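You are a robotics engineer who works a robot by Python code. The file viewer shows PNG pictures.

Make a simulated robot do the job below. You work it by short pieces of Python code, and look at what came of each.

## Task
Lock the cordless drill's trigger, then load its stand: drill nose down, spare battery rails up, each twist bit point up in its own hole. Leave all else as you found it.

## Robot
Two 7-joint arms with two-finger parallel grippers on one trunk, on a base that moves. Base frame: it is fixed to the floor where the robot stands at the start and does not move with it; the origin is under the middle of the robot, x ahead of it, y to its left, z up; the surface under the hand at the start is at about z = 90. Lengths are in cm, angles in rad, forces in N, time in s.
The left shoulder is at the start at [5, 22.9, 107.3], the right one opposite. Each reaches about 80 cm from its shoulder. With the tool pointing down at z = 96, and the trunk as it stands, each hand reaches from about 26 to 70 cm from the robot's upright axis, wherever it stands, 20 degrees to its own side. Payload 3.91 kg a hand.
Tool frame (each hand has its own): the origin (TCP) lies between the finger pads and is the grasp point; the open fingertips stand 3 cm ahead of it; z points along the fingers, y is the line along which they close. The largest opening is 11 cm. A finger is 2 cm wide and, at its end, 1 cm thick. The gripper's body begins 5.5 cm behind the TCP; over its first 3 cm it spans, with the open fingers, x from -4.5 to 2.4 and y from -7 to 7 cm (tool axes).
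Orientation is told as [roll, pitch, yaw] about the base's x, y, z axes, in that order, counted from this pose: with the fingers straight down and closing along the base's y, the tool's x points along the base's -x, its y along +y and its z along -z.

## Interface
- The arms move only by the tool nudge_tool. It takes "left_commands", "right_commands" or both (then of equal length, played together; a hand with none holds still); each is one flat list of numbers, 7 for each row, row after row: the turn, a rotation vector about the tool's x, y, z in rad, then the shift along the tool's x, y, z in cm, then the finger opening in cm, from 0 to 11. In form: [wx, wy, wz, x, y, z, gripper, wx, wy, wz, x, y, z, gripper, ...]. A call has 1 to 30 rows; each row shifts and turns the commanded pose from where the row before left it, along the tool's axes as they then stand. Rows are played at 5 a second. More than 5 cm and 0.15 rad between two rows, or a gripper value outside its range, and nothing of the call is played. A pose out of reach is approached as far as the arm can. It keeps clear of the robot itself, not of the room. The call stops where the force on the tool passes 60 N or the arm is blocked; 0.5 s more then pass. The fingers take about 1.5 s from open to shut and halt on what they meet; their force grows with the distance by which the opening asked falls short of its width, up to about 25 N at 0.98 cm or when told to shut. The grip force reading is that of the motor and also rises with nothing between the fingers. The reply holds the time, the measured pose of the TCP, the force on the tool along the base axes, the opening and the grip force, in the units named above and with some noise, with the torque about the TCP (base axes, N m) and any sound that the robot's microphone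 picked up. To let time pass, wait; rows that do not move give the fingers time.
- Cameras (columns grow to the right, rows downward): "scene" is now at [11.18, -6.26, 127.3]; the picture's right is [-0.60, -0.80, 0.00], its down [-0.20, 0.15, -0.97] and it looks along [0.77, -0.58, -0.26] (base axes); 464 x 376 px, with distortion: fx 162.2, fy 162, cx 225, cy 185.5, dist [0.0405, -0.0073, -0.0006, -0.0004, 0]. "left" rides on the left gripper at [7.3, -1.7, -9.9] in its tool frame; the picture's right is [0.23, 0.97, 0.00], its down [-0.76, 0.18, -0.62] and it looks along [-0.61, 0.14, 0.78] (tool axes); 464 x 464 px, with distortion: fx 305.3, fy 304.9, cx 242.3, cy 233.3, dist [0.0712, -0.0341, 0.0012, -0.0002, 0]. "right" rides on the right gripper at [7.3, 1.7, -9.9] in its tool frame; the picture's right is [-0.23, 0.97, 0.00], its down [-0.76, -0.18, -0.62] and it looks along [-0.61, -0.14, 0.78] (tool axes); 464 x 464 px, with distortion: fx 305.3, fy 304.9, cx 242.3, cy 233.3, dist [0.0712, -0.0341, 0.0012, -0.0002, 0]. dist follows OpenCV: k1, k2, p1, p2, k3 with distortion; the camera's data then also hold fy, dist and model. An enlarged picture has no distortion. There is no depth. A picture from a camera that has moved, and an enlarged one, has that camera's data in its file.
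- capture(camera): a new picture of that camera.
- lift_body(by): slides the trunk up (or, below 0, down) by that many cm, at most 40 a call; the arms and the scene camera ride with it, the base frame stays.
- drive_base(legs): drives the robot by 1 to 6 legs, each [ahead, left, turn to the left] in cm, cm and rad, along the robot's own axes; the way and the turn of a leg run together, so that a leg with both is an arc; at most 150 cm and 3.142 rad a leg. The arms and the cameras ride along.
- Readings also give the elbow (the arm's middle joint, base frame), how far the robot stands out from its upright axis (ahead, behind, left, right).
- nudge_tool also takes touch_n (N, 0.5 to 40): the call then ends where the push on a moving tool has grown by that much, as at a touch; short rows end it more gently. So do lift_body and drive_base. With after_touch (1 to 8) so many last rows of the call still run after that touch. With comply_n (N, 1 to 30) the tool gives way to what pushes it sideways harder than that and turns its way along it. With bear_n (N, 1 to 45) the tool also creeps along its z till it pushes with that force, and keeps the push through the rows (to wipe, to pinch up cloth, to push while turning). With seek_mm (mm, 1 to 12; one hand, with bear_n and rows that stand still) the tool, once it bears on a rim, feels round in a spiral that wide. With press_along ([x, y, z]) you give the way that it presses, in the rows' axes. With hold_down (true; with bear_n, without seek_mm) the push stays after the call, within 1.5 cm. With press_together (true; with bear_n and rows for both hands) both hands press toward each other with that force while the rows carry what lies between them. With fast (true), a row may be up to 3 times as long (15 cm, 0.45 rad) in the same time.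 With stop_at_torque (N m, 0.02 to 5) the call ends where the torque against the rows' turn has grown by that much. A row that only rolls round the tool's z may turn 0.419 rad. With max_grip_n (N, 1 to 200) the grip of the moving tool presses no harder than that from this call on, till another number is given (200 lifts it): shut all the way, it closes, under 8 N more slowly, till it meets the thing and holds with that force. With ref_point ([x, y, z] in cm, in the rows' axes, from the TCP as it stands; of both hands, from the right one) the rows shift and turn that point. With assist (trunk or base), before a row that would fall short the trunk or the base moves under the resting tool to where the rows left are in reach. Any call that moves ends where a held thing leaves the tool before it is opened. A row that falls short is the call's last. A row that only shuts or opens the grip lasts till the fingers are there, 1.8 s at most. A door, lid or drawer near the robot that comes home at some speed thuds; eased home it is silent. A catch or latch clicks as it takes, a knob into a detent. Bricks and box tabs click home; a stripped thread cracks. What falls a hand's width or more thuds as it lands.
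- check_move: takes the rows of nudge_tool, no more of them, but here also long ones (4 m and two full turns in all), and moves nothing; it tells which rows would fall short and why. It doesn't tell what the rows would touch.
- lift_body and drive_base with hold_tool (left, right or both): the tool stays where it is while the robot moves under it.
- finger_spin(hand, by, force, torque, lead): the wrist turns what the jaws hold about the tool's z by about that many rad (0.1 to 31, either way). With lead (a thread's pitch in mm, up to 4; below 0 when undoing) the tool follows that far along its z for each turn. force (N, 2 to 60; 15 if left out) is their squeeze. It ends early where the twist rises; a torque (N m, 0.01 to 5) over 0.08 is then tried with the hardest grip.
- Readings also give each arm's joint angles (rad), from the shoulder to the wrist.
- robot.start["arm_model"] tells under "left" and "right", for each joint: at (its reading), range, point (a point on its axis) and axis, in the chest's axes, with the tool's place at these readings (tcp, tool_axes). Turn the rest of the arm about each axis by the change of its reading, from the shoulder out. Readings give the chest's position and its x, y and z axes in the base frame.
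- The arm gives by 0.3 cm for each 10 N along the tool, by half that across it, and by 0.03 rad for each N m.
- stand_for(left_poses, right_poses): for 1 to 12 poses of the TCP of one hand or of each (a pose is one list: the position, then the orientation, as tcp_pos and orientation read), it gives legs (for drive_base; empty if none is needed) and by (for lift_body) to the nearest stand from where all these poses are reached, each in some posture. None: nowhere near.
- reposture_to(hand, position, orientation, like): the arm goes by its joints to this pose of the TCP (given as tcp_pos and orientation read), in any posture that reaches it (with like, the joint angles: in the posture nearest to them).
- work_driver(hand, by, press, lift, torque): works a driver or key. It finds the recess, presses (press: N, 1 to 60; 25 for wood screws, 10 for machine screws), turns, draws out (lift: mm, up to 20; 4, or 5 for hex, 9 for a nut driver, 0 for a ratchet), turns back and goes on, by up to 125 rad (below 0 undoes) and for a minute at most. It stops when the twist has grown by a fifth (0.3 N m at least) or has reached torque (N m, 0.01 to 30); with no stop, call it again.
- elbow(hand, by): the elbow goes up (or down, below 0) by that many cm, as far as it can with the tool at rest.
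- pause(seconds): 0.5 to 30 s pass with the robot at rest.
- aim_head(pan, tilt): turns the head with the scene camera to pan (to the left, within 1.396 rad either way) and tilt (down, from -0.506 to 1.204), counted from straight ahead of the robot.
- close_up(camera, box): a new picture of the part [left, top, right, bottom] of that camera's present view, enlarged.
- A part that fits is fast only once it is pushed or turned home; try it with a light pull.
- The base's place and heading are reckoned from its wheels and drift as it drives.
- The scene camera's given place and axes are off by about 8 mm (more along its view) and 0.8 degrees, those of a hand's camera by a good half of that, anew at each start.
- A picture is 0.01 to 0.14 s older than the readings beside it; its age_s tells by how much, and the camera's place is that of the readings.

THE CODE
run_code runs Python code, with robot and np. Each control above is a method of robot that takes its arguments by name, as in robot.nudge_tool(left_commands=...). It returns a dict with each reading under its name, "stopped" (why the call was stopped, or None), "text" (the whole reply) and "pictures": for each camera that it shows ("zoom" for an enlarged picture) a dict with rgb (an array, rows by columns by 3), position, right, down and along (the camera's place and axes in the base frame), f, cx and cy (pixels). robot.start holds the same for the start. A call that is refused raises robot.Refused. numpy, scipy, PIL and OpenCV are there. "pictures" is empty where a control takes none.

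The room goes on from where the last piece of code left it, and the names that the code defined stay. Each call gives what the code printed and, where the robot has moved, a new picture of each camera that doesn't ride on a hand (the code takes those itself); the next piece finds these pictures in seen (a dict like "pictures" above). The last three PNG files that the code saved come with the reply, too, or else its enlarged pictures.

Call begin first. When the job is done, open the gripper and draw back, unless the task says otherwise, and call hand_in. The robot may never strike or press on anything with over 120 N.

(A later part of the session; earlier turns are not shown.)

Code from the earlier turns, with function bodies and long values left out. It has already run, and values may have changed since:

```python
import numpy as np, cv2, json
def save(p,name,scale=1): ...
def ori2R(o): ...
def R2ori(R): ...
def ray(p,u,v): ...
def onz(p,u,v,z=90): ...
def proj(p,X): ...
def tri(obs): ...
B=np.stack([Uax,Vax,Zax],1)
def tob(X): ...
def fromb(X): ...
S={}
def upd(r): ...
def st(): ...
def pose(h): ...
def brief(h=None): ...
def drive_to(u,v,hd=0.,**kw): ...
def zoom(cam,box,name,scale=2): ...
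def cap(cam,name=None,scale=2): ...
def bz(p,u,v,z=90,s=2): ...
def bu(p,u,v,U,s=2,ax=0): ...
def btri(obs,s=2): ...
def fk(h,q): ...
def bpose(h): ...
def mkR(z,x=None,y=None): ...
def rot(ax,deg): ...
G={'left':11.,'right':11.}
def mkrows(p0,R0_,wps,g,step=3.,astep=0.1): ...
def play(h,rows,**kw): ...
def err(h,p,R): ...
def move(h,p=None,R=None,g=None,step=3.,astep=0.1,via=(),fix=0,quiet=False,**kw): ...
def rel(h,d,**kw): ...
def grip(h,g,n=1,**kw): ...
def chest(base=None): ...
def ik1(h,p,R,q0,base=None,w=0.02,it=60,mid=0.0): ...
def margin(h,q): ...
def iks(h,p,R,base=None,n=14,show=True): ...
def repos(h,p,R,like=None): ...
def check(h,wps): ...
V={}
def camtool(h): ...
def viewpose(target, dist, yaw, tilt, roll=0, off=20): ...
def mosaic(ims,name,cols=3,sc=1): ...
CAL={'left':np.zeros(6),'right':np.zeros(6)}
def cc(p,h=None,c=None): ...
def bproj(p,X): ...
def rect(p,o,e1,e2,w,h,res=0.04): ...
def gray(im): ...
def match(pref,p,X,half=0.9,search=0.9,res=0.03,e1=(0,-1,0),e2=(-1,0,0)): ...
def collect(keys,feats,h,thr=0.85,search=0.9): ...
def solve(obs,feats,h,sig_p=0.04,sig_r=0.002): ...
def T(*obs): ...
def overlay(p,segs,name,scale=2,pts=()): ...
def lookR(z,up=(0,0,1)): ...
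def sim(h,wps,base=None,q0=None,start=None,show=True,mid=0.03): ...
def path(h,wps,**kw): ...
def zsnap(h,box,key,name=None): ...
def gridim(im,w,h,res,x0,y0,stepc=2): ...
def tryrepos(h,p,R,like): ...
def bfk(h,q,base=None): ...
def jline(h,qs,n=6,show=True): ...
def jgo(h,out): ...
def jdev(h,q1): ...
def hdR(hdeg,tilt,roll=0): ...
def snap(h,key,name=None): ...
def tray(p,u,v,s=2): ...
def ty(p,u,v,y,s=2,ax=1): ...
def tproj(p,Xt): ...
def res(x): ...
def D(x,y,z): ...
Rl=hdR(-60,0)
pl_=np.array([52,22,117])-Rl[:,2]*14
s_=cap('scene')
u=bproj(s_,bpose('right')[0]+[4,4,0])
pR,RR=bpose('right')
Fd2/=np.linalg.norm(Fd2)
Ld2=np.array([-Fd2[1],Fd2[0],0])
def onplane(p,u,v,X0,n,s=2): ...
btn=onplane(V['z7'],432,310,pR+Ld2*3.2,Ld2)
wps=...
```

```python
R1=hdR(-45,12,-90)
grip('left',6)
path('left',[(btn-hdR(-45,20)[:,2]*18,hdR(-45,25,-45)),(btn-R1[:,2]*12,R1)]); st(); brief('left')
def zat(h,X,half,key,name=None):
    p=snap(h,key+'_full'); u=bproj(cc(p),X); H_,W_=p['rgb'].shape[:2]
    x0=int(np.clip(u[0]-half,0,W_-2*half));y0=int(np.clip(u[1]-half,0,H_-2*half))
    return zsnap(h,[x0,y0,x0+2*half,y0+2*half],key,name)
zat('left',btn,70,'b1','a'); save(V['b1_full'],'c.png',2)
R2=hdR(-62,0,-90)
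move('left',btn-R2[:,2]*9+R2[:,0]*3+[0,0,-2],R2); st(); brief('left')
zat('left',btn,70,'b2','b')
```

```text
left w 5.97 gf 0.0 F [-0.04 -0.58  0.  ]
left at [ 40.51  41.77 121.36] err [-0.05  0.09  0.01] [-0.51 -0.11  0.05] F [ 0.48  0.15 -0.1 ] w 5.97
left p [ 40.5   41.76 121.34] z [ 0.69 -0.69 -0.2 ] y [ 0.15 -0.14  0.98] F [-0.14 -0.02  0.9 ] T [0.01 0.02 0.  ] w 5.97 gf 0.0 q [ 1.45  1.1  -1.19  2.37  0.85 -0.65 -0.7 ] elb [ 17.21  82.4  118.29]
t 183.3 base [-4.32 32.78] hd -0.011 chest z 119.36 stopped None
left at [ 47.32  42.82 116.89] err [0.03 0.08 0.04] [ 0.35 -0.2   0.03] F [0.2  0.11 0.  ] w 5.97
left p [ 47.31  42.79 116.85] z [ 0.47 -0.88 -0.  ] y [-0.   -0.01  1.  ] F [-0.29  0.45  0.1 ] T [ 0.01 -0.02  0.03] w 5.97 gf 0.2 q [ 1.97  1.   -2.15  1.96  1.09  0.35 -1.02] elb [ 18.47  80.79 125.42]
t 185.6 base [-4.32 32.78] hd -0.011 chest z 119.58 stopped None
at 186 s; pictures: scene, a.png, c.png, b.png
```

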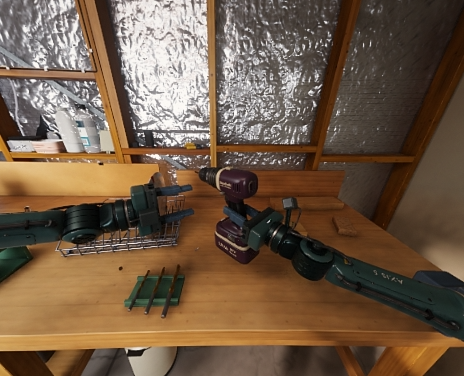

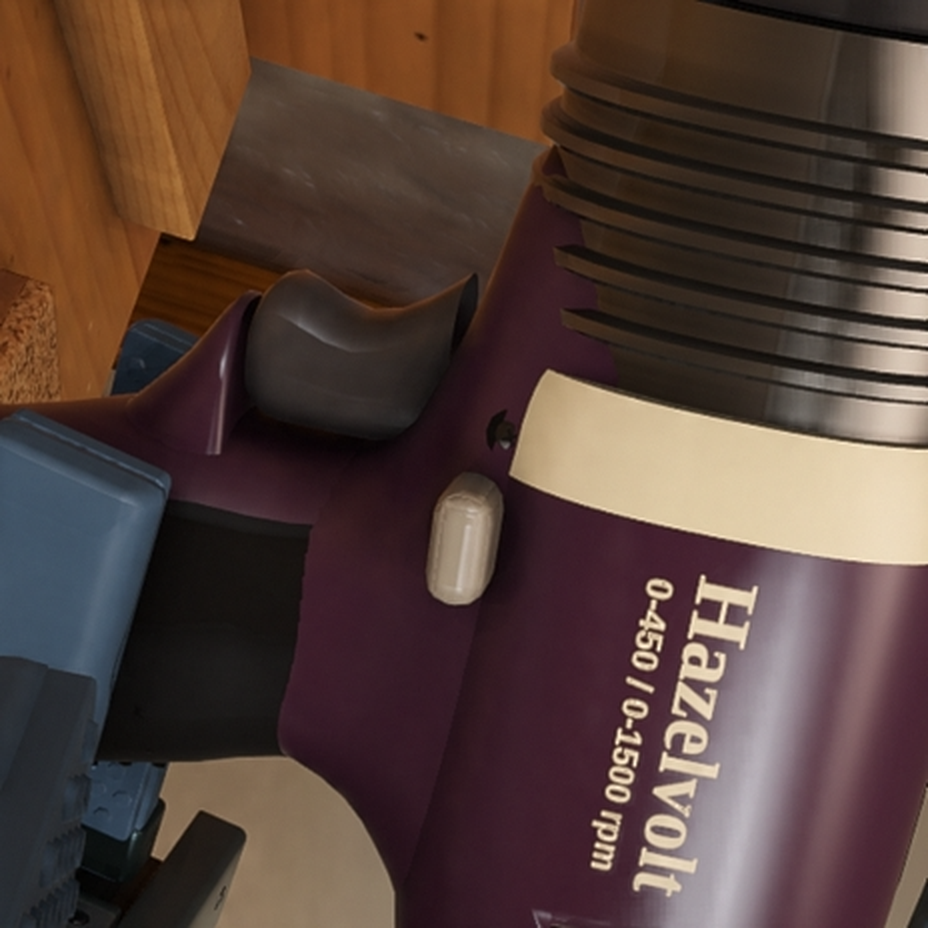

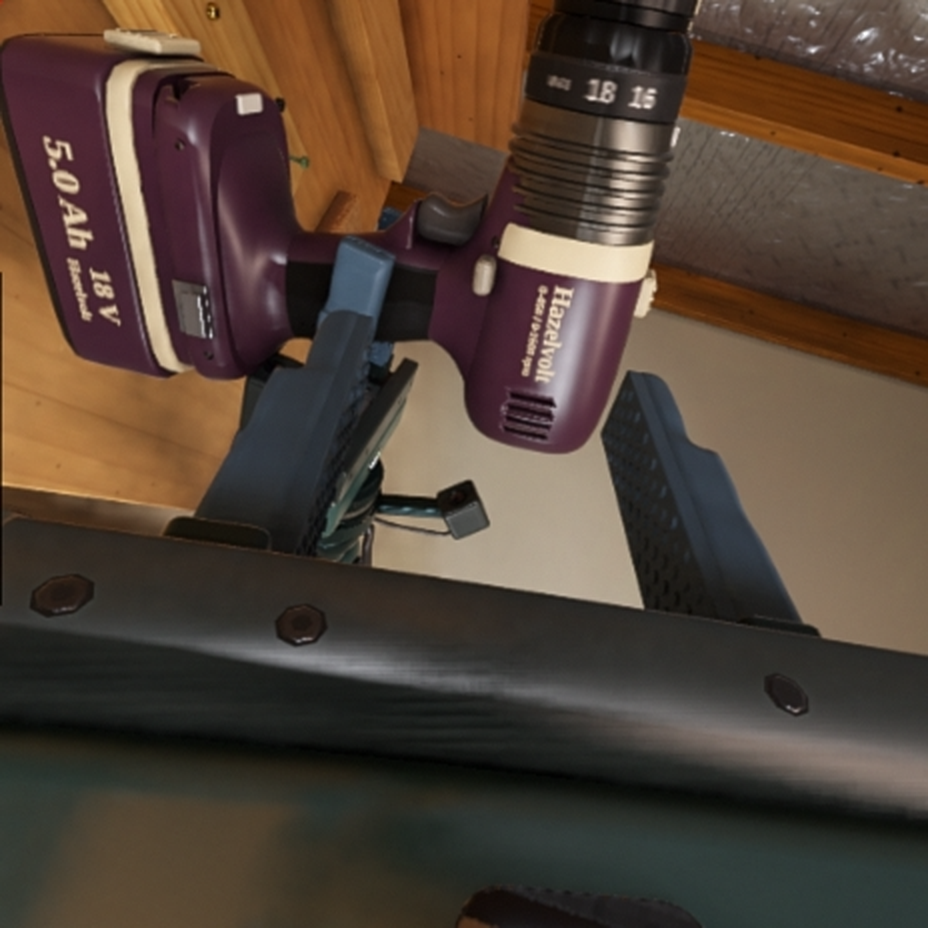

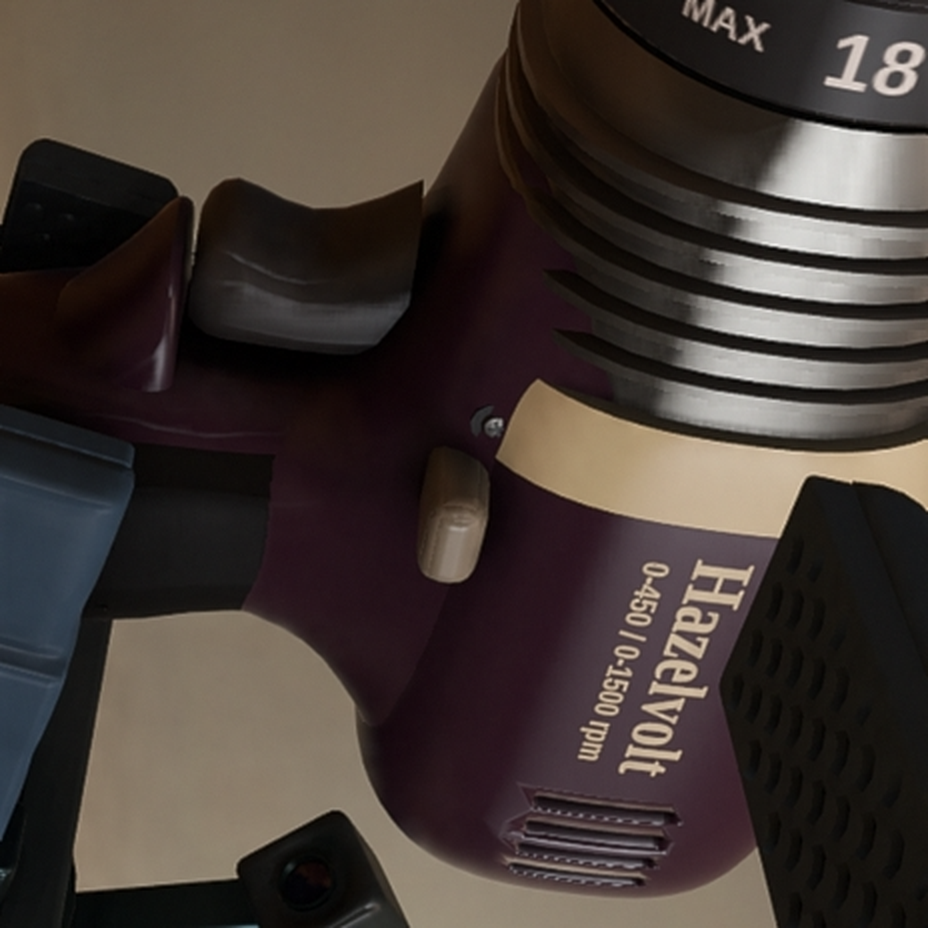

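```python
pR,RR=bpose('right')
def inR(X): return RR.T@(X-pR)
for n,a,b in [('btn',(457,553),(451,540)),('screw',(504,436),(493,427)),('band',(511,474),(497,458)),('band2',(551,371),(540,380)),('trig',(476,274),(423,182)),('H',(757,590),(752,571))]:
    X,e=T(('b1',*a,2),('b2',*b,2));print(n,X,inR(X),e)
    if n=='btn': btnR=inR(X)
Rr2=hdR(60,-24);pr2=np.array([45,26,119.])
sim('right',[(pr2,Rr2)])
b2=pr2+Rr2@btnR; print(b2)
mid=pr2+Rr2@np.array([btnR[0],0,btnR[2]])
Rv=hdR(-80,0,-90); c=mid+28*np.array([np.cos(np.radians(60)),np.sin(np.radians(60)),-0.08]); pv=c-Rv@np.array([7.3,-1.7,-9.9]);print(c,pv,'tip',pr2+Rr2@np.array([1,0,22.]))
sim('left',[([45,55,120],hdR(-62,0,-90)),(pv,Rv)])
```

```text
btn [ 48.06  32.82 118.92] [ 4.63 -3.39  4.24] [0.07 0.07]
screw [ 49.37  33.2  119.06] [ 4.61 -2.74  5.44] [0.06 0.06]
band [ 49.06  32.98 119.23] [ 4.82 -2.81  5.09] [0.08 0.08]
band2 [ 49.95  33.76 119.38] [ 4.81 -2.73  6.28] [0.08 0.08]
trig [ 51.92  31.83 117.95] [3.39 0.03 6.13] [0.07 0.07]
H [ 48.39  33.42 122.24] [ 7.83 -3.59  5.33] [0.09 0.09]
   [ 45.  26. 119.] q [ 0.58  0.64 -0.59  1.99 -0.76  0.22 -1.35] e 0.0 m 0.52 elb [16.14 -7.71 99.12] wr [ 36.32  10.97 111.27]
[ 43.05  29.42 124.95]
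[ 59.99  51.97 122.71] [ 54.52  40.95 124.41] tip [ 54.85  43.05 128.86]
   [ 45.  55. 120.] q [ 2.29  1.31 -2.38  1.92  0.39  0.57 -0.31] e 0.0 m 0.19 elb [  9.62  85.28 124.62] wr [ 36.09  71.78 119.98]
   [ 54.52  40.95 124.41] q [ 1.91  0.71 -1.97  1.34  0.39  0.83 -0.15] e 0.0 m 0.59 elb [ 25.09  74.28 127.07] wr [ 51.23  59.67 124.39]
at 186 s; pictures: none, as the robot has not moved
```

```python
Rplace=mkR([0,-np.sin(np.radians(-13)),-np.cos(np.radians(13))],x=[0,-1,0]);print(Rplace)
for base in[(5,115,0,126),(8,125,0,126),(5,105,0,126)]:
    print(base); iks('right',[51,109,111],Rplace,base)
Rr2=hdR(100,-15);pr2=np.array([46,16,116.])
sim('right',[(pr2,Rr2)])
```

```text
[[ 0.   -1.    0.  ]
 [-0.97  0.    0.22]
 [-0.22 -0.   -0.97]]
(5, 115, 0, 126)
  q [ 1.53  0.53 -1.41  1.71  1.64 -1.51 -0.39] m 0.5 elb [ 37.72  78.11 125.15] wr [ 51.01 104.73 129.51]
(8, 125, 0, 126)
  q [ 1.49  0.86 -1.35  1.92  1.68 -1.54 -0.51] m 0.47 elb [ 34.72  79.93 124.65] wr [ 51.01 104.73 129.51]
  q [-0.93  2.42  0.86  1.92  2.11 -1.02 -0.68] m 0.15 elb [ 33.15  82.72 139.56] wr [ 51.01 104.73 129.51]
  q [-0.76  2.56  0.62  1.92 -0.81  0.86  2.31] m 0.0 elb [ 32.49  86.06 144.11] wr [ 51.01 104.73 129.51]
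(5, 105, 0, 126)
  q [ 1.55  0.24 -1.43  1.52  1.6  -1.49 -0.29] m 0.52 elb [ 40.61  76.8  125.5 ] wr [ 51.01 104.73 129.51]
   [ 46.  16. 116.] q [ 0.91  0.72 -0.71  1.33 -0.35  1.38 -1.4 ] e 0.0 m 0.63 elb [ 20.57  -9.68 105.82] wr [ 49.18  -2.07 111.08]
at 186 s; pictures: none, as the robot has not moved
```

```python
st(); pR,RR=bpose('right'); btn=pR+RR@btnR; nY=RR[:,1]; print(btn,nY)
dF=RR@np.array([-np.sin(np.radians(17)),0,np.cos(np.radians(17))]); dUp=np.cross(nY,dF); print(dF,dUp)
Rp=mkR(nY*np.cos(np.radians(8))+dUp*np.sin(np.radians(8)),x=dF); print(Rp)
tipoff=np.array([0.2,0.6,2.5])   # point on the upper finger's end face, tool frame
def ppose(gap): return btn-nY*gap-Rp@tipoff
grip('left',0)
sim('left',[(ppose(6),Rp),(ppose(0),Rp)])
move('left',ppose(6),Rp,step=2); move('left',ppose(1.5),Rp,step=1,touch_n=3); st(); move('left',ppose(1.2),Rp,step=1); st(); brief()
zat('left',btn,60,'b3','a')
zat('scene',btn,30,'b3s','b')
```

```text
[ 48.08  32.84 118.88] [ 0.7  -0.71 -0.  ]
[ 0.7   0.7  -0.16] [0.12 0.11 0.99]
[[ 0.7   0.02  0.71]
 [ 0.7   0.21 -0.69]
 [-0.16  0.98  0.14]]
left w 0.0 gf 19.5 F [-0.3   0.09  0.7 ]
   [ 41.91  38.55 117.99] q [ 1.83  0.94 -2.02  2.33  2.53  0.74 -2.38] e 0.0 m 0.18 elb [ 20.93  79.51 123.71] wr [ 28.34  51.59 115.39]
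   [ 46.14  34.29 117.99] q [ 1.81  0.74 -1.98  2.15  2.57  0.75 -2.34] e 0.0 m 0.29 elb [ 25.19  75.05 124.4 ] wr [ 32.57  47.33 115.38]
left at [ 42.12  38.44 118.03] err [ 0.21 -0.11  0.04] [-0.1   0.47 -0.23] F [ 0.38 -0.51  0.1 ] w 0.0
left at [ 45.08  35.31 117.97] err [-0.01 -0.05 -0.02] [-0.1  -0.01  0.12] F [ 0.38 -0.51  0.1 ] w 0.0
left at [ 45.29  35.11 118.01] err [-0.   -0.03  0.02] [-0.1  -0.01  0.12] F [ 0.42  0.07 -0.2 ] w 0.0
left p [ 45.27  35.13 118.01] z [ 0.72 -0.68  0.14] y [0.02 0.21 0.98] F [0.37 0.35 0.1 ] T [-0.01 -0.04  0.02] w 0.0 gf 19.9 q [ 1.83  0.77 -2.01  2.19  2.56  0.76 -2.33] elb [ 23.96  75.7  124.81]
right p [ 47.92  27.91 113.72] z [0.7  0.7  0.13] y [ 0.7  -0.71 -0.  ] F [  0.25  -0.17 -18.6 ] T [-0.35  0.35 -0.01] w 3.65 gf 24.4 q [ 1.04  0.82 -1.23  2.05 -0.45 -0.35 -1.51] elb [ 19.87 -11.69 108.99]
t 193.1 base [-4.32 32.78] hd -0.011 chest z 119.54 stopped None
Traceback (most recent call last):
  File "code51", line 11, in <module>
    zat('scene',btn,30,'b3s','b')
    ~~~^^^^^^^^^^^^^^^^^^^^^^^^^^
  File "code48", line 6, in zat
    p=snap(h,key+'_full'); u=bproj(cc(p),X); H_,W_=p['rgb'].shape[:2]
                                   ~~^^^
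  File "code14", line 4, in cc
    h=h or p.get('hand','left'); c=CAL[h] if c is None else c
                                   ~~~^^^
KeyError: 'scene'
at 193 s; pictures: scene, a.png
```

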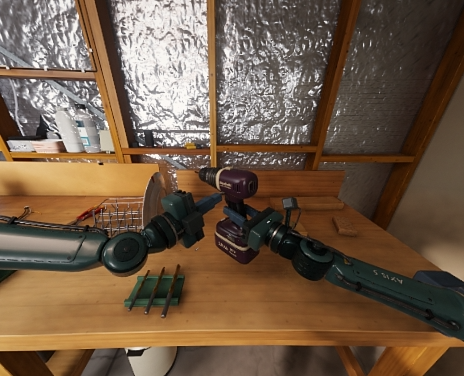

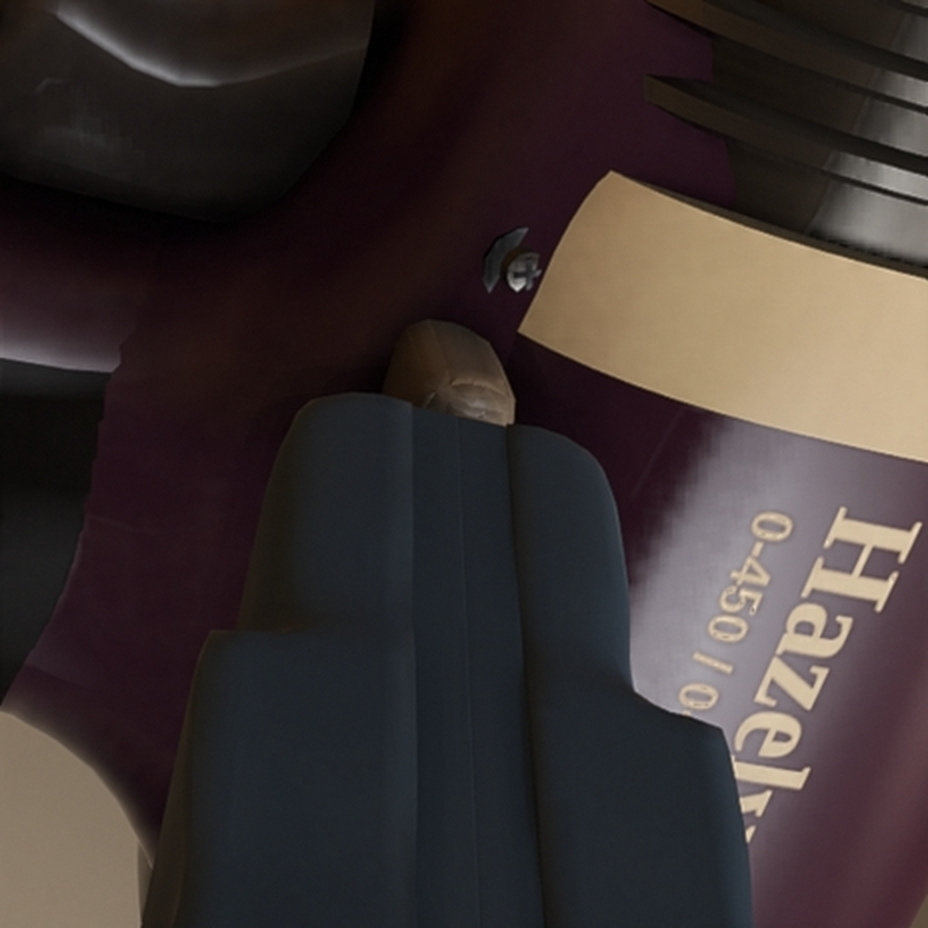

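```python
CAL['scene']=np.zeros(6)
def extra(r):
    known_=('t:','left_','right_','trunk travel','robot x','stands out','chest','head pan')
    return [l for l in r['text'].split('\n') if not l.startswith(known_)]
def stepb(h,d,hold=3,**kw):
    p0,R0_=bpose(h); rows=[[0,0,0]+list(R0_.T@np.array(d,float))+[G[h]]]+[[0]*6+[G[h]]]*hold
    return play(h,rows,**kw)
zat('scene',btn,30,'b3s','b')
r=upd(robot.pause(seconds=1.5)); FL0=tob(S['left_ft_force']);FR0=tob(S['right_ft_force']);print(FL0,FR0)
def gapnow():
    pl_,Rl_=bpose('left');pR_,RR_=bpose('right');return (pR_+RR_@btnR-(pl_+Rl_@tipoff))@nY
tot=0
for k in range(14):
    d=0.3 if k<2 else 0.1
    r=stepb('left',nY*d,hold=5);tot+=d
    fl=-(tob(S['left_ft_force'])-FL0)@nY;fr=(tob(S['right_ft_force'])-FR0)@nY
    print(round(tot,2),'gap',round(gapnow(),2),'fl',round(fl,2),'fr',round(fr,2),extra(r))
    if (fl+fr)/2>0.9: break
zat('left',btn,60,'b4','a')
zat('scene',btn,30,'b4s','c')
```

```text
[-0.19  0.25  0.  ] [ -0.02  -0.72 -18.3 ]
0.3 gap 0.92 fl -0.79 fr -0.4 ["left joints allow a turn about the tool's z of: [1.222, -5.934]"]
0.6 gap 0.68 fl 0.13 fr -0.1 ["left joints allow a turn about the tool's z of: [1.222, -5.934]"]
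0.7 gap 0.51 fl -0.89 fr -0.52 ["left joints allow a turn about the tool's z of: [1.222, -5.934]"]
0.8 gap 0.55 fl 0.15 fr 0.6 ["left joints allow a turn about the tool's z of: [1.222, -5.934]"]
0.9 gap 0.53 fl 1.91 fr 1.5 ["left joints allow a turn about the tool's z of: [1.222, -5.934]"]
at 201 s; pictures: scene, b.png, a.png, c.png
```

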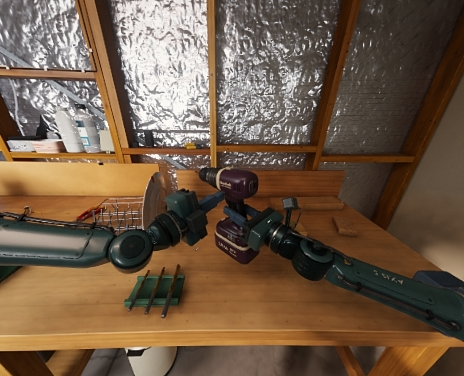

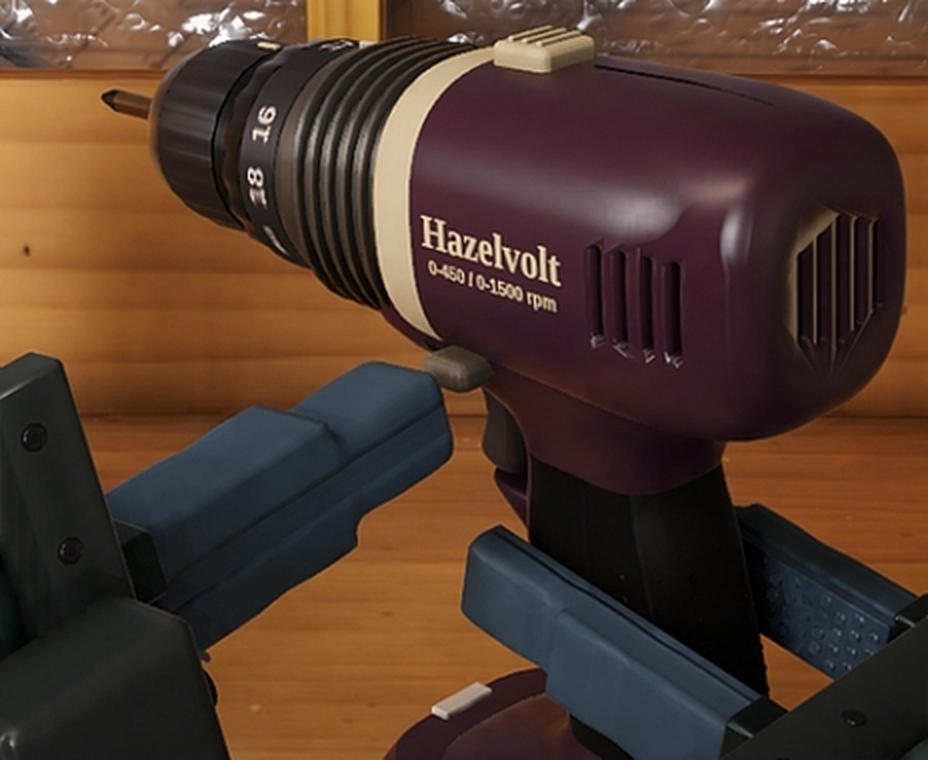

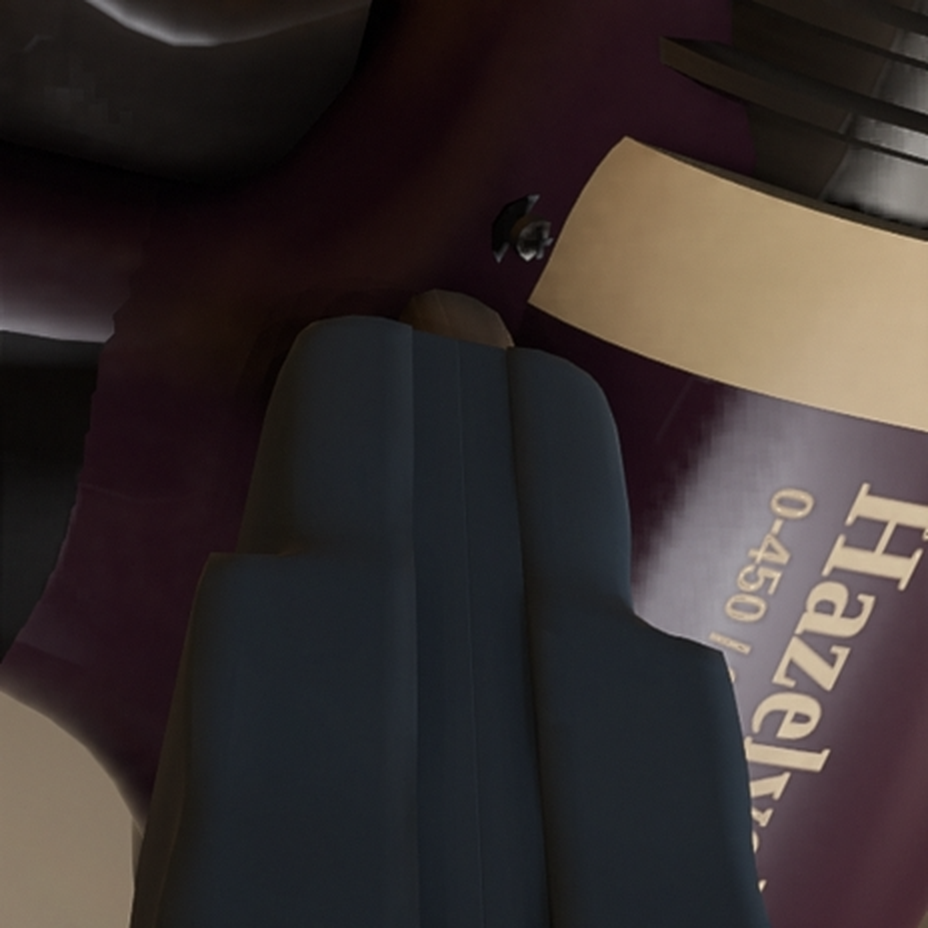

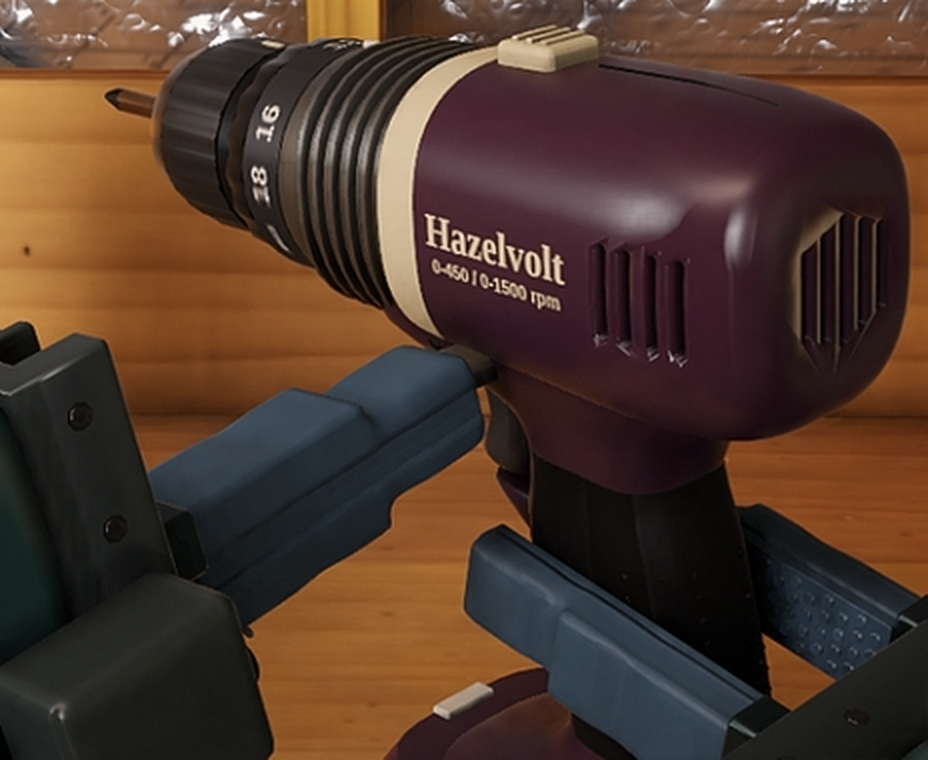

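```python
u=bproj(cc(V['b4_full']),btn); box=[int(u[0]-60),int(u[1]-60),int(u[0]-60)+120,int(u[1]-60)+120]
ref=gray(np.asarray(V['b4']['rgb']).astype(np.uint8)); tpl=ref[60:170,235:340]
def track(p):
    m=cv2.matchTemplate(gray(np.asarray(p['rgb']).astype(np.uint8)),tpl,cv2.TM_CCOEFF_NORMED);_,sc,_,(x,y)=cv2.minMaxLoc(m)
    dy=(m[y-1,x]-m[y+1,x])/(2*(m[y-1,x]-2*m[y,x]+m[y+1,x])); return x-235,round(float(y+dy-60),1),round(sc,2)
log=[];fprev=1.7
def pushstep(d):
    global tot
    r=stepb('left',nY*d,hold=5);tot+=d
    fl=-(tob(S['left_ft_force'])-FL0)@nY;fr=(tob(S['right_ft_force'])-FR0)@nY
    p=robot.close_up(camera='left',box=box)['pictures']['zoom'];tr=track(p)
    ex=[l for l in extra(r) if 'joints allow' not in l]
    print(round(tot,2),'gap',round(gapnow(),2),'fl',round(fl,2),'fr',round(fr,2),'px',tr,ex)
    return (fl+fr)/2,tr,ex,p
for k in range(10):
    f,tr,ex,p=pushstep(0.07)
    if ex or f<fprev-1.0 or tr[1]<-11 or f>9: break
    fprev=f
save(p,'a.png',2); zat('scene',btn,30,'b5s','c')
```

```text
0.97 gap 0.19 fl -0.71 fr -0.9 px (5, 10.0, 0.99) ['heard: click, click, click, click']
at 203 s; pictures: scene, a.png, c.png
```

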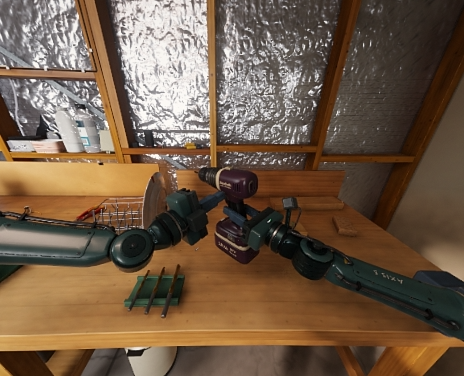

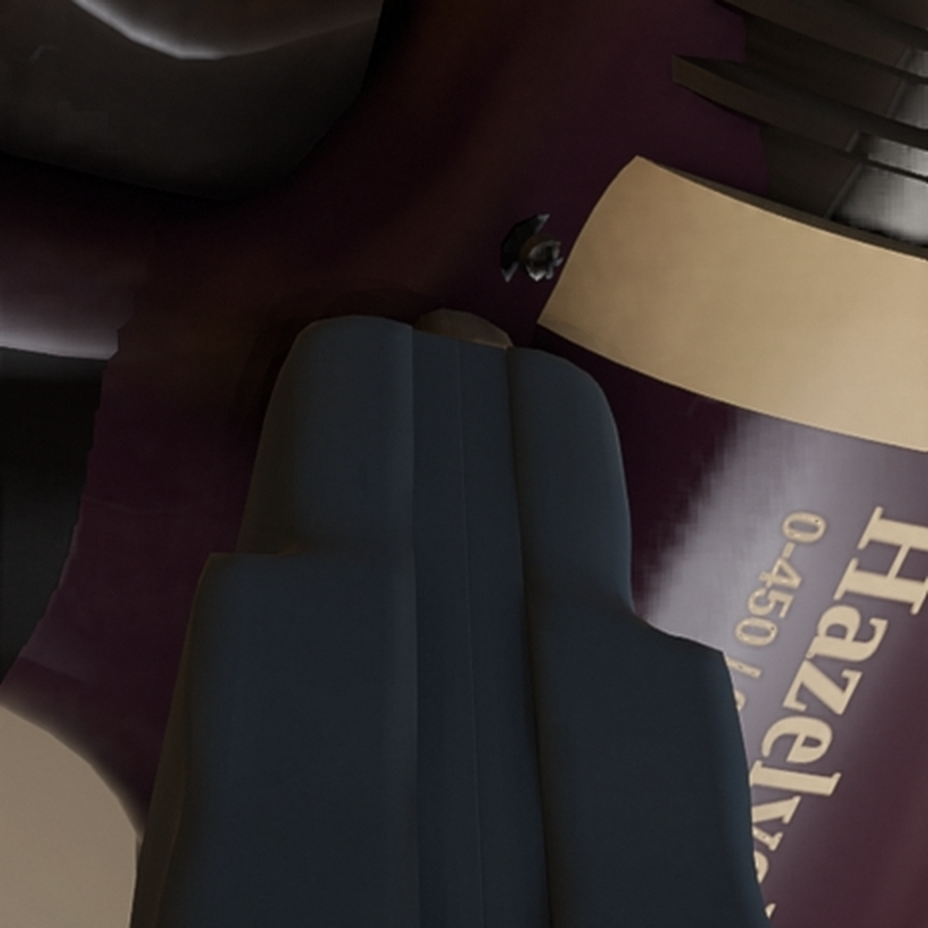

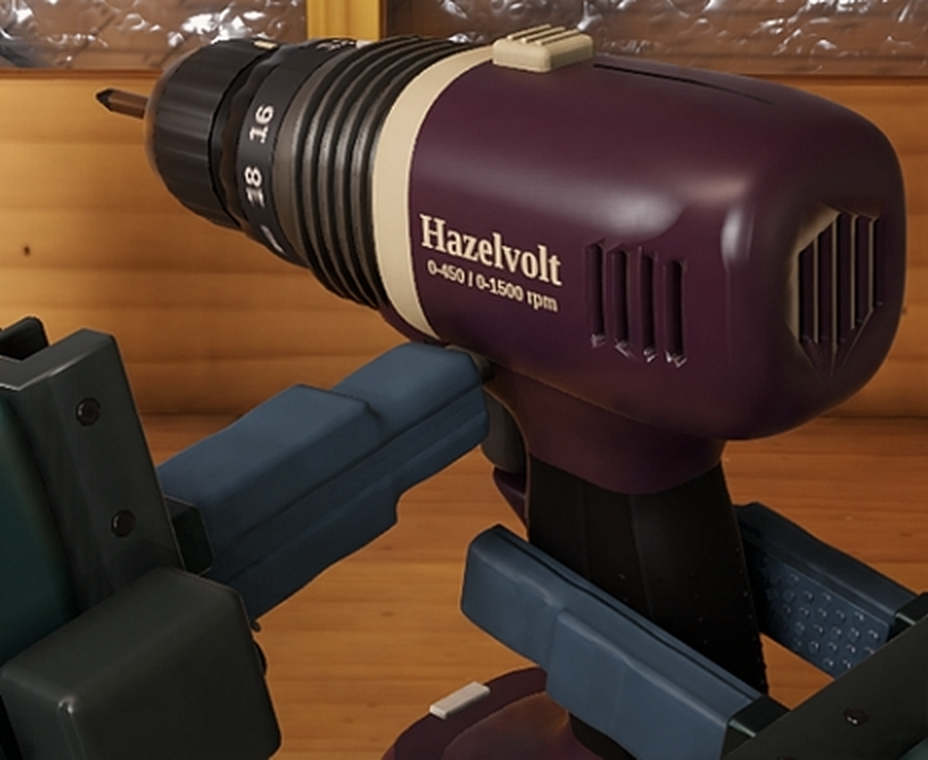

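```python
stepb('left',-nY*0.97,hold=3); zat('left',btn,60,'b6','c')
rel('left',-nY*5); grip('left',6)
pt,Rt=V['b2']['tool']; move('left',B.T@pt,B.T@Rt); st(); zat('left',btn,70,'b7','a')
zat('scene',btn,30,'b7s','b'); brief()
```

```text
left at [ 41.78  38.69 118.17] err [-0.02 -0.07 -0.06] [ 0.   -0.    0.11] F [ 0.51  0.38 -0.9 ] w 0.0
left w 6.01 gf 0.0 F [-0.07  0.42 -1.4 ]
left at [ 47.25  42.85 116.73] err [-0.06  0.07 -0.12] [0.07 0.1  0.12] F [ 0.35 -0.37  0.5 ] w 6.01
left p [ 47.24  42.82 116.71] z [ 0.47 -0.88 -0.01] y [ 0.   -0.01  1.  ] F [ 0.6   0.68 -0.3 ] T [-0.01 -0.    0.03] w 6.01 gf 0.0 q [ 1.89  1.03 -2.02  1.97  0.94  0.28 -0.88] elb [ 18.15  81.12 123.21]
right p [ 47.95  27.91 113.7 ] z [0.7  0.7  0.13] y [ 0.71 -0.71 -0.  ] F [  0.19  -0.25 -18.6 ] T [-0.37  0.36  0.  ] w 3.65 gf 24.4 q [ 1.08  0.83 -1.24  2.05 -0.42 -0.35 -1.51] elb [ 20.61 -11.88 108.73]
t 207.5 base [-4.32 32.78] hd -0.011 chest z 118.63 stopped None
at 208 s; pictures: scene, c.png, a.png, b.png
```

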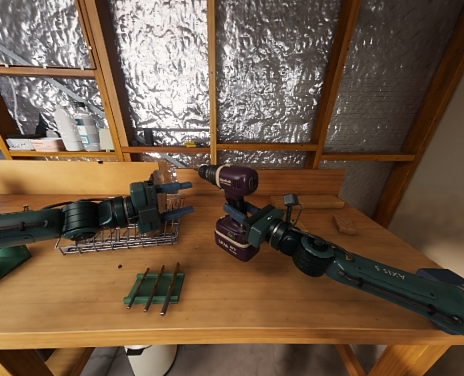

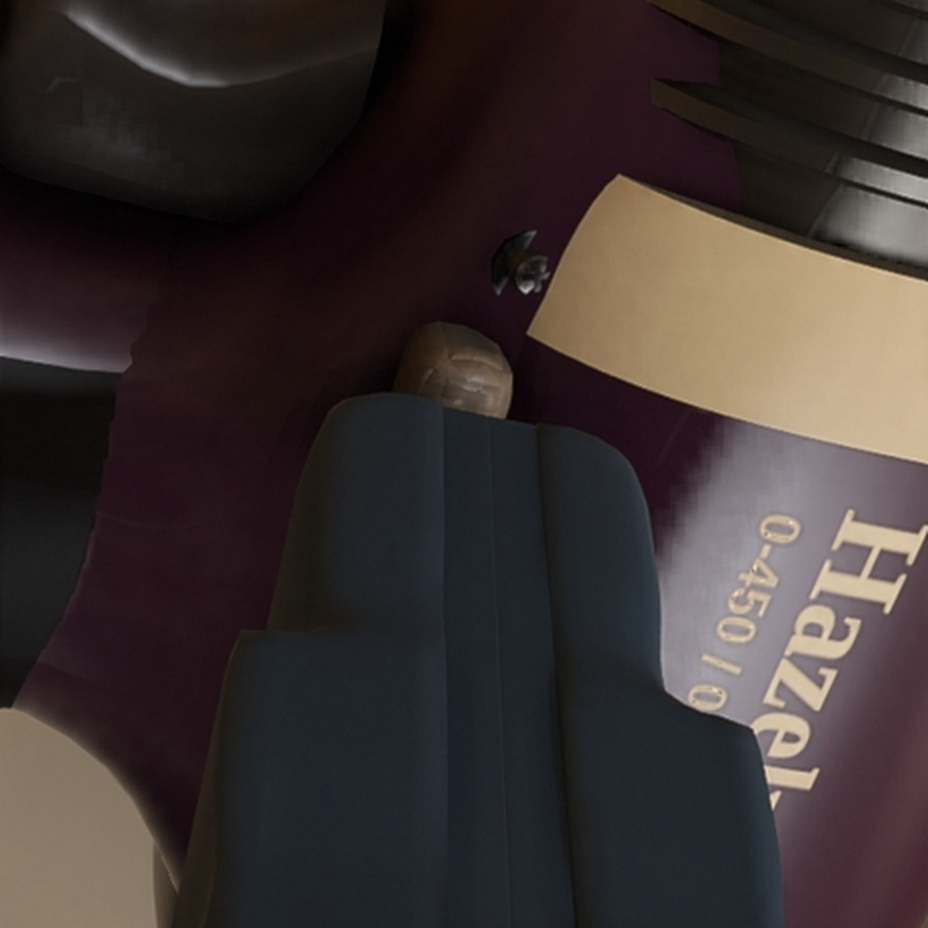

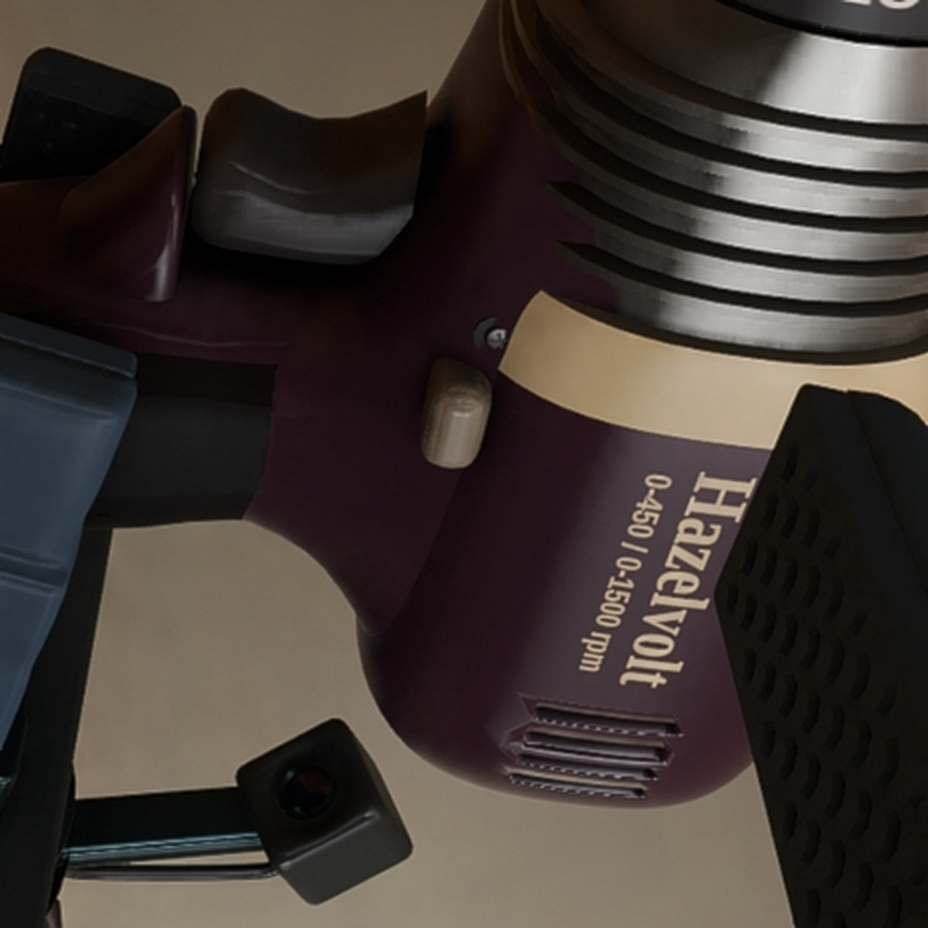

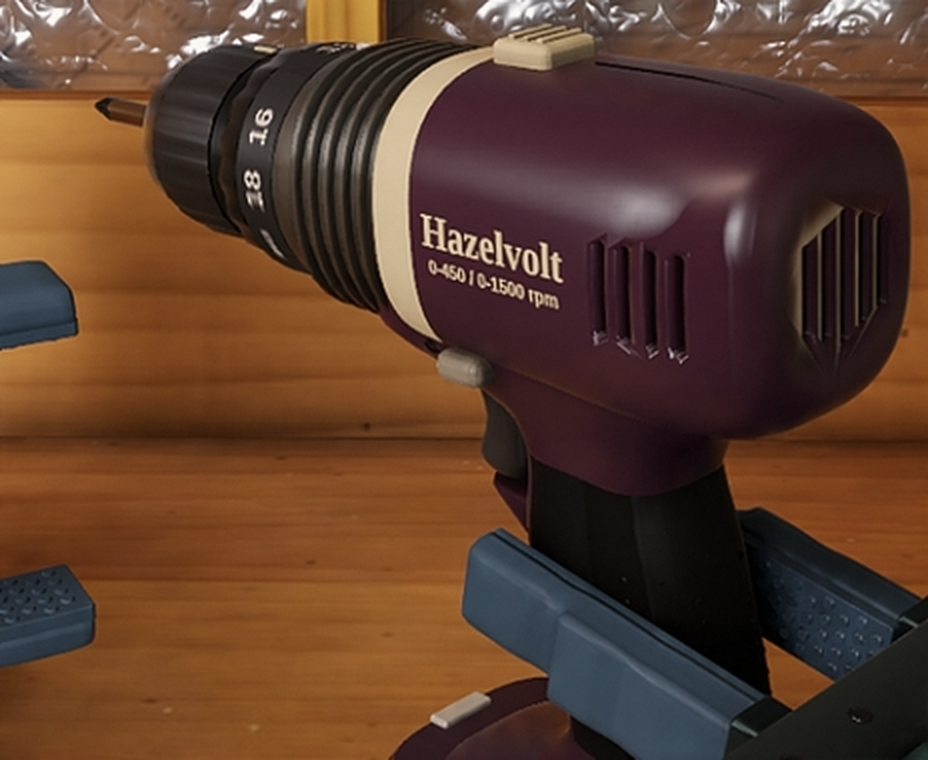

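```python
move('left',[36,58,124],hdR(-45,20,-60))
def Rnose(pitch,yaw=0):
    return rot([0,0,1],yaw)@mkR([0,-np.sin(np.radians(pitch)),-np.cos(np.radians(pitch))],x=[0,-1,0])
for base in[(5,112,0,128),(5,122,0,128),(5,132,0,128),(0,128,0,128),(2,132,-0.25,128),(5,122,0.2,128)]:
    print(base)
    for z in(125,110):
        q,e,pts=ik1('right',[51,109,z],Rnose(18),[1.5,0.6,-1.4,1.7,1.6,-1.5,-0.4],base,mid=0.3);print('  ',z,q,round(e,2),round(margin('right',q),2),pts[3])
brief('left')
```

```text
left at [ 36.19  57.83 124.  ] err [ 0.19 -0.17  0.  ] [ 0.11 -0.26  0.07] F [ 0.23 -0.89 -0.2 ] w 6.01
(5, 112, 0, 128)
   125 [ 1.98  0.11 -1.66  1.32  1.86 -1.93 -0.4 ] 0.0 0.08 [ 38.5   87.67 140.27]
   110 [ 1.69  0.14 -1.72  1.44  1.62 -1.76 -0.29] 0.0 0.25 [ 40.8   86.78 131.31]
(5, 122, 0, 128)
   125 [ 2.02  0.41 -1.7   1.55  1.84 -1.91 -0.47] 0.0 0.09 [ 36.48  88.68 140.46]
   110 [ 1.71  0.44 -1.75  1.67  1.57 -1.74 -0.36] 0.0 0.27 [ 38.66  87.69 131.64]
(5, 132, 0, 128)
   125 [ 2.03  0.68 -1.71  1.66  1.75 -1.94 -0.64] 0.0 0.06 [ 32.92  91.21 138.95]
   110 [ 1.68  0.73 -1.71  1.78  1.48 -1.76 -0.53] 0.0 0.25 [ 34.35  89.95 130.39]
(0, 128, 0, 128)
   125 [ 1.97  0.48 -1.7   1.39  1.7  -1.93 -0.71] 0.0 0.07 [ 31.28  92.58 138.83]
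   110 [ 1.66  0.53 -1.69  1.52  1.47 -1.76 -0.6 ] 0.0 0.25 [ 32.67  91.14 130.16]
(2, 132, -0.25, 128)
   125 [ 1.93  0.23 -1.65  1.21  1.65 -1.9  -0.89] 0.0 0.1 [ 27.7   96.4  138.65]
   110 [ 1.64  0.28 -1.67  1.34  1.43 -1.73 -0.77] 0.0 0.27 [ 28.87  94.61 129.86]
(5, 122, 0.2, 128)
   125 [ 2.06  0.69 -1.72  1.76  1.86 -1.96 -0.34] 0.0 0.04 [ 40.01  87.12 139.47]
   110 [ 1.71  0.74 -1.74  1.88  1.57 -1.78 -0.25] 0.0 0.23 [ 41.93  86.35 130.95]
left p [ 36.19  57.83 124.  ] z [ 0.67 -0.66 -0.34] y [-0.15 -0.56  0.81] F [ 0.23 -0.89 -0.2 ] T [ 0.04 -0.01 -0.03] w 6.01 gf 0.1 q [ 2.85  1.68 -2.33  2.28 -1.22  0.81  0.97] elb [  2.21  86.75 116.78]
t 209.9 base [-4.32 32.78] hd -0.011 chest z 119.02 stopped None
at 210 s; pictures: scene
```

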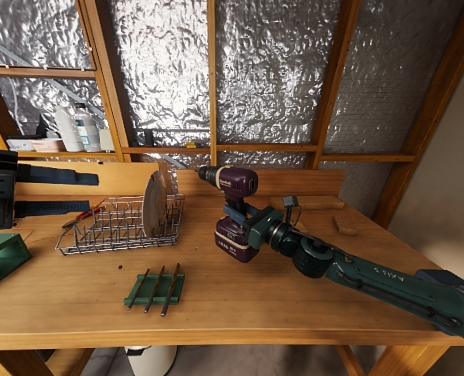

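```python
upd(robot.lift_body(by=8.5))
move('right',[46,22,127],hdR(30,0),step=1.5,astep=0.05)
drive_to(-8,33); drive_to(-8,122); upd(robot.aim_head(pan=-0.15,tilt=0.6)); brief(); print(S['trunk travel left (down, up)'])
snap('scene','s8','a')
```

```text
right at [ 45.87  21.9  127.02] err [-0.13 -0.1   0.02] [ 0.49  0.12 -0.19] F [  0.91  -0.27 -18.5 ] w 3.65
left p [ 32.26 146.33 132.53] z [ 0.66 -0.66 -0.34] y [-0.15 -0.57  0.81] F [-0.06  0.78  0.2 ] T [-0.01 -0.01 -0.03] w 6.01 gf 0.1 q [ 2.75  1.67 -2.23  2.28 -1.2   0.8   0.96] elb [ -1.95 175.45 125.45]
right p [ 42.1  110.42 126.61] z [0.87 0.5  0.  ] y [ 0.5  -0.87 -0.  ] F [  0.39   1.07 -19.1 ] T [-0.19  0.37  0.01] w 3.65 gf 24.5 q [ 1.4   1.01 -1.4   2.29  0.02 -0.74 -1.68] elb [ 14.47  73.17 124.49]
t 224.0 base [ -7.97 121.43] hd -0.01 chest z 127.32 stopped None
[-49.3, 1.0]
at 224 s; pictures: scene, a.png
```

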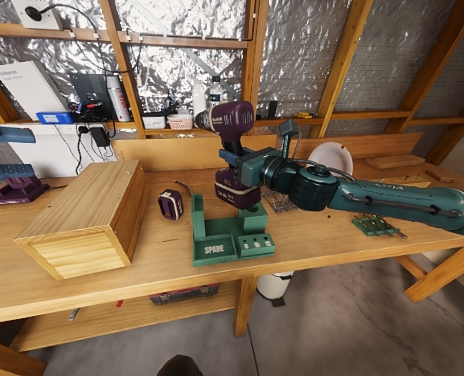

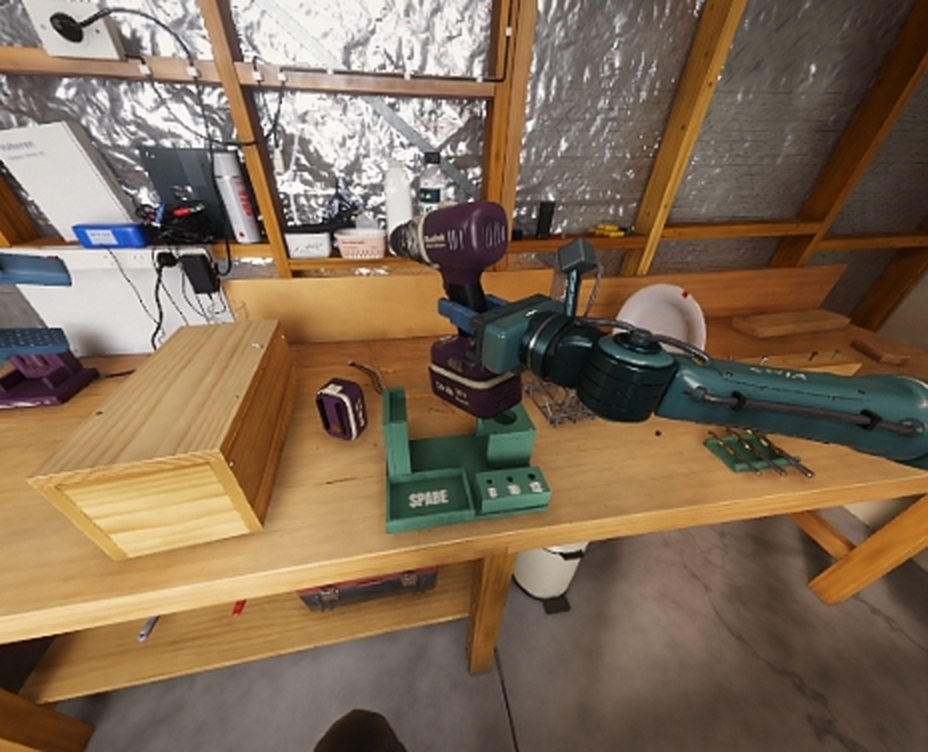

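```python
drive_to(2,122)
wps=[([51,108,127],hdR(10,35)),([51,108,127],hdR(-20,58)),([51,109,126],hdR(-55,68)),([51,109.5,125.5],hdR(-90,70))]
sim('right',wps);check('right',wps)
```

```text
[ 51. 108. 127.] q [ 1.8   0.86 -1.43  2.2   0.99 -1.37 -1.92] e 0.0 m 0.31 elb [ 28.    76.75 132.45] wr [ 35.67 105.3  137.9 ]
   [ 51. 108. 127.] q [ 1.92  0.58 -1.47  1.85  1.36 -1.79 -1.6 ] e 0.0 m 0.22 elb [ 32.32  83.6  136.53] wr [ 41.54 111.45 143.11]
   [ 51. 109. 126.] q [ 1.95  0.42 -1.55  1.57  1.58 -1.93 -1.09] e 0.0 m 0.08 elb [ 34.08  88.23 138.01] wr [ 46.92 114.83 143.62]
   [ 51.  109.5 125.5] q [ 1.99  0.32 -1.66  1.37  1.76 -1.99 -0.57] e 0.0 m 0.02 elb [ 34.61  91.15 139.14] wr [ 51.01 116.   143.36]
every row is in reach
at 226 s; pictures: scene
```

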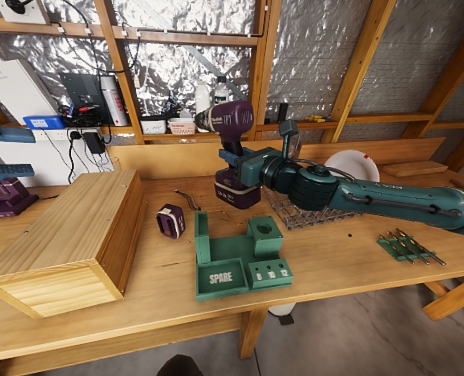

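```python
path('right',wps,step=1.5,astep=0.06); st(); brief()
upd(robot.aim_head(pan=-0.25,tilt=0.5))
zat('scene',[51,107,112],65,'z9','a'); snap('right','r10','b')
```

```text
right at [ 50.89 109.73 125.08] err [-0.11  0.23 -0.42] [ 0.23 -0.16  0.23] F [ -0.72   0.02 -18.9 ] w 3.65
left p [ 41.79 147.18 132.52] z [ 0.67 -0.66 -0.34] y [-0.14 -0.57  0.81] F [-0.16 -0.74 -0.1 ] T [0.02 0.01 0.  ] w 6.01 gf 0.1 q [ 2.75  1.67 -2.23  2.28 -1.2   0.8   0.96] elb [  7.39 175.73 125.51]
right p [ 50.89 109.72 125.1 ] z [ 0.   -0.34 -0.94] y [-1.   -0.01 -0.  ] F [ -0.19   0.25 -18.9 ] T [ 0.11 -0.04  0.  ] w 3.65 gf 24.2 q [ 2.13  0.29 -1.9   1.38  1.92 -1.83 -0.61] elb [ 32.73  91.91 143.07]
t 237.3 base [  1.69 122.2 ] hd 0.003 chest z 127.41 stopped None
at 238 s; pictures: scene, a.png, b.png
```

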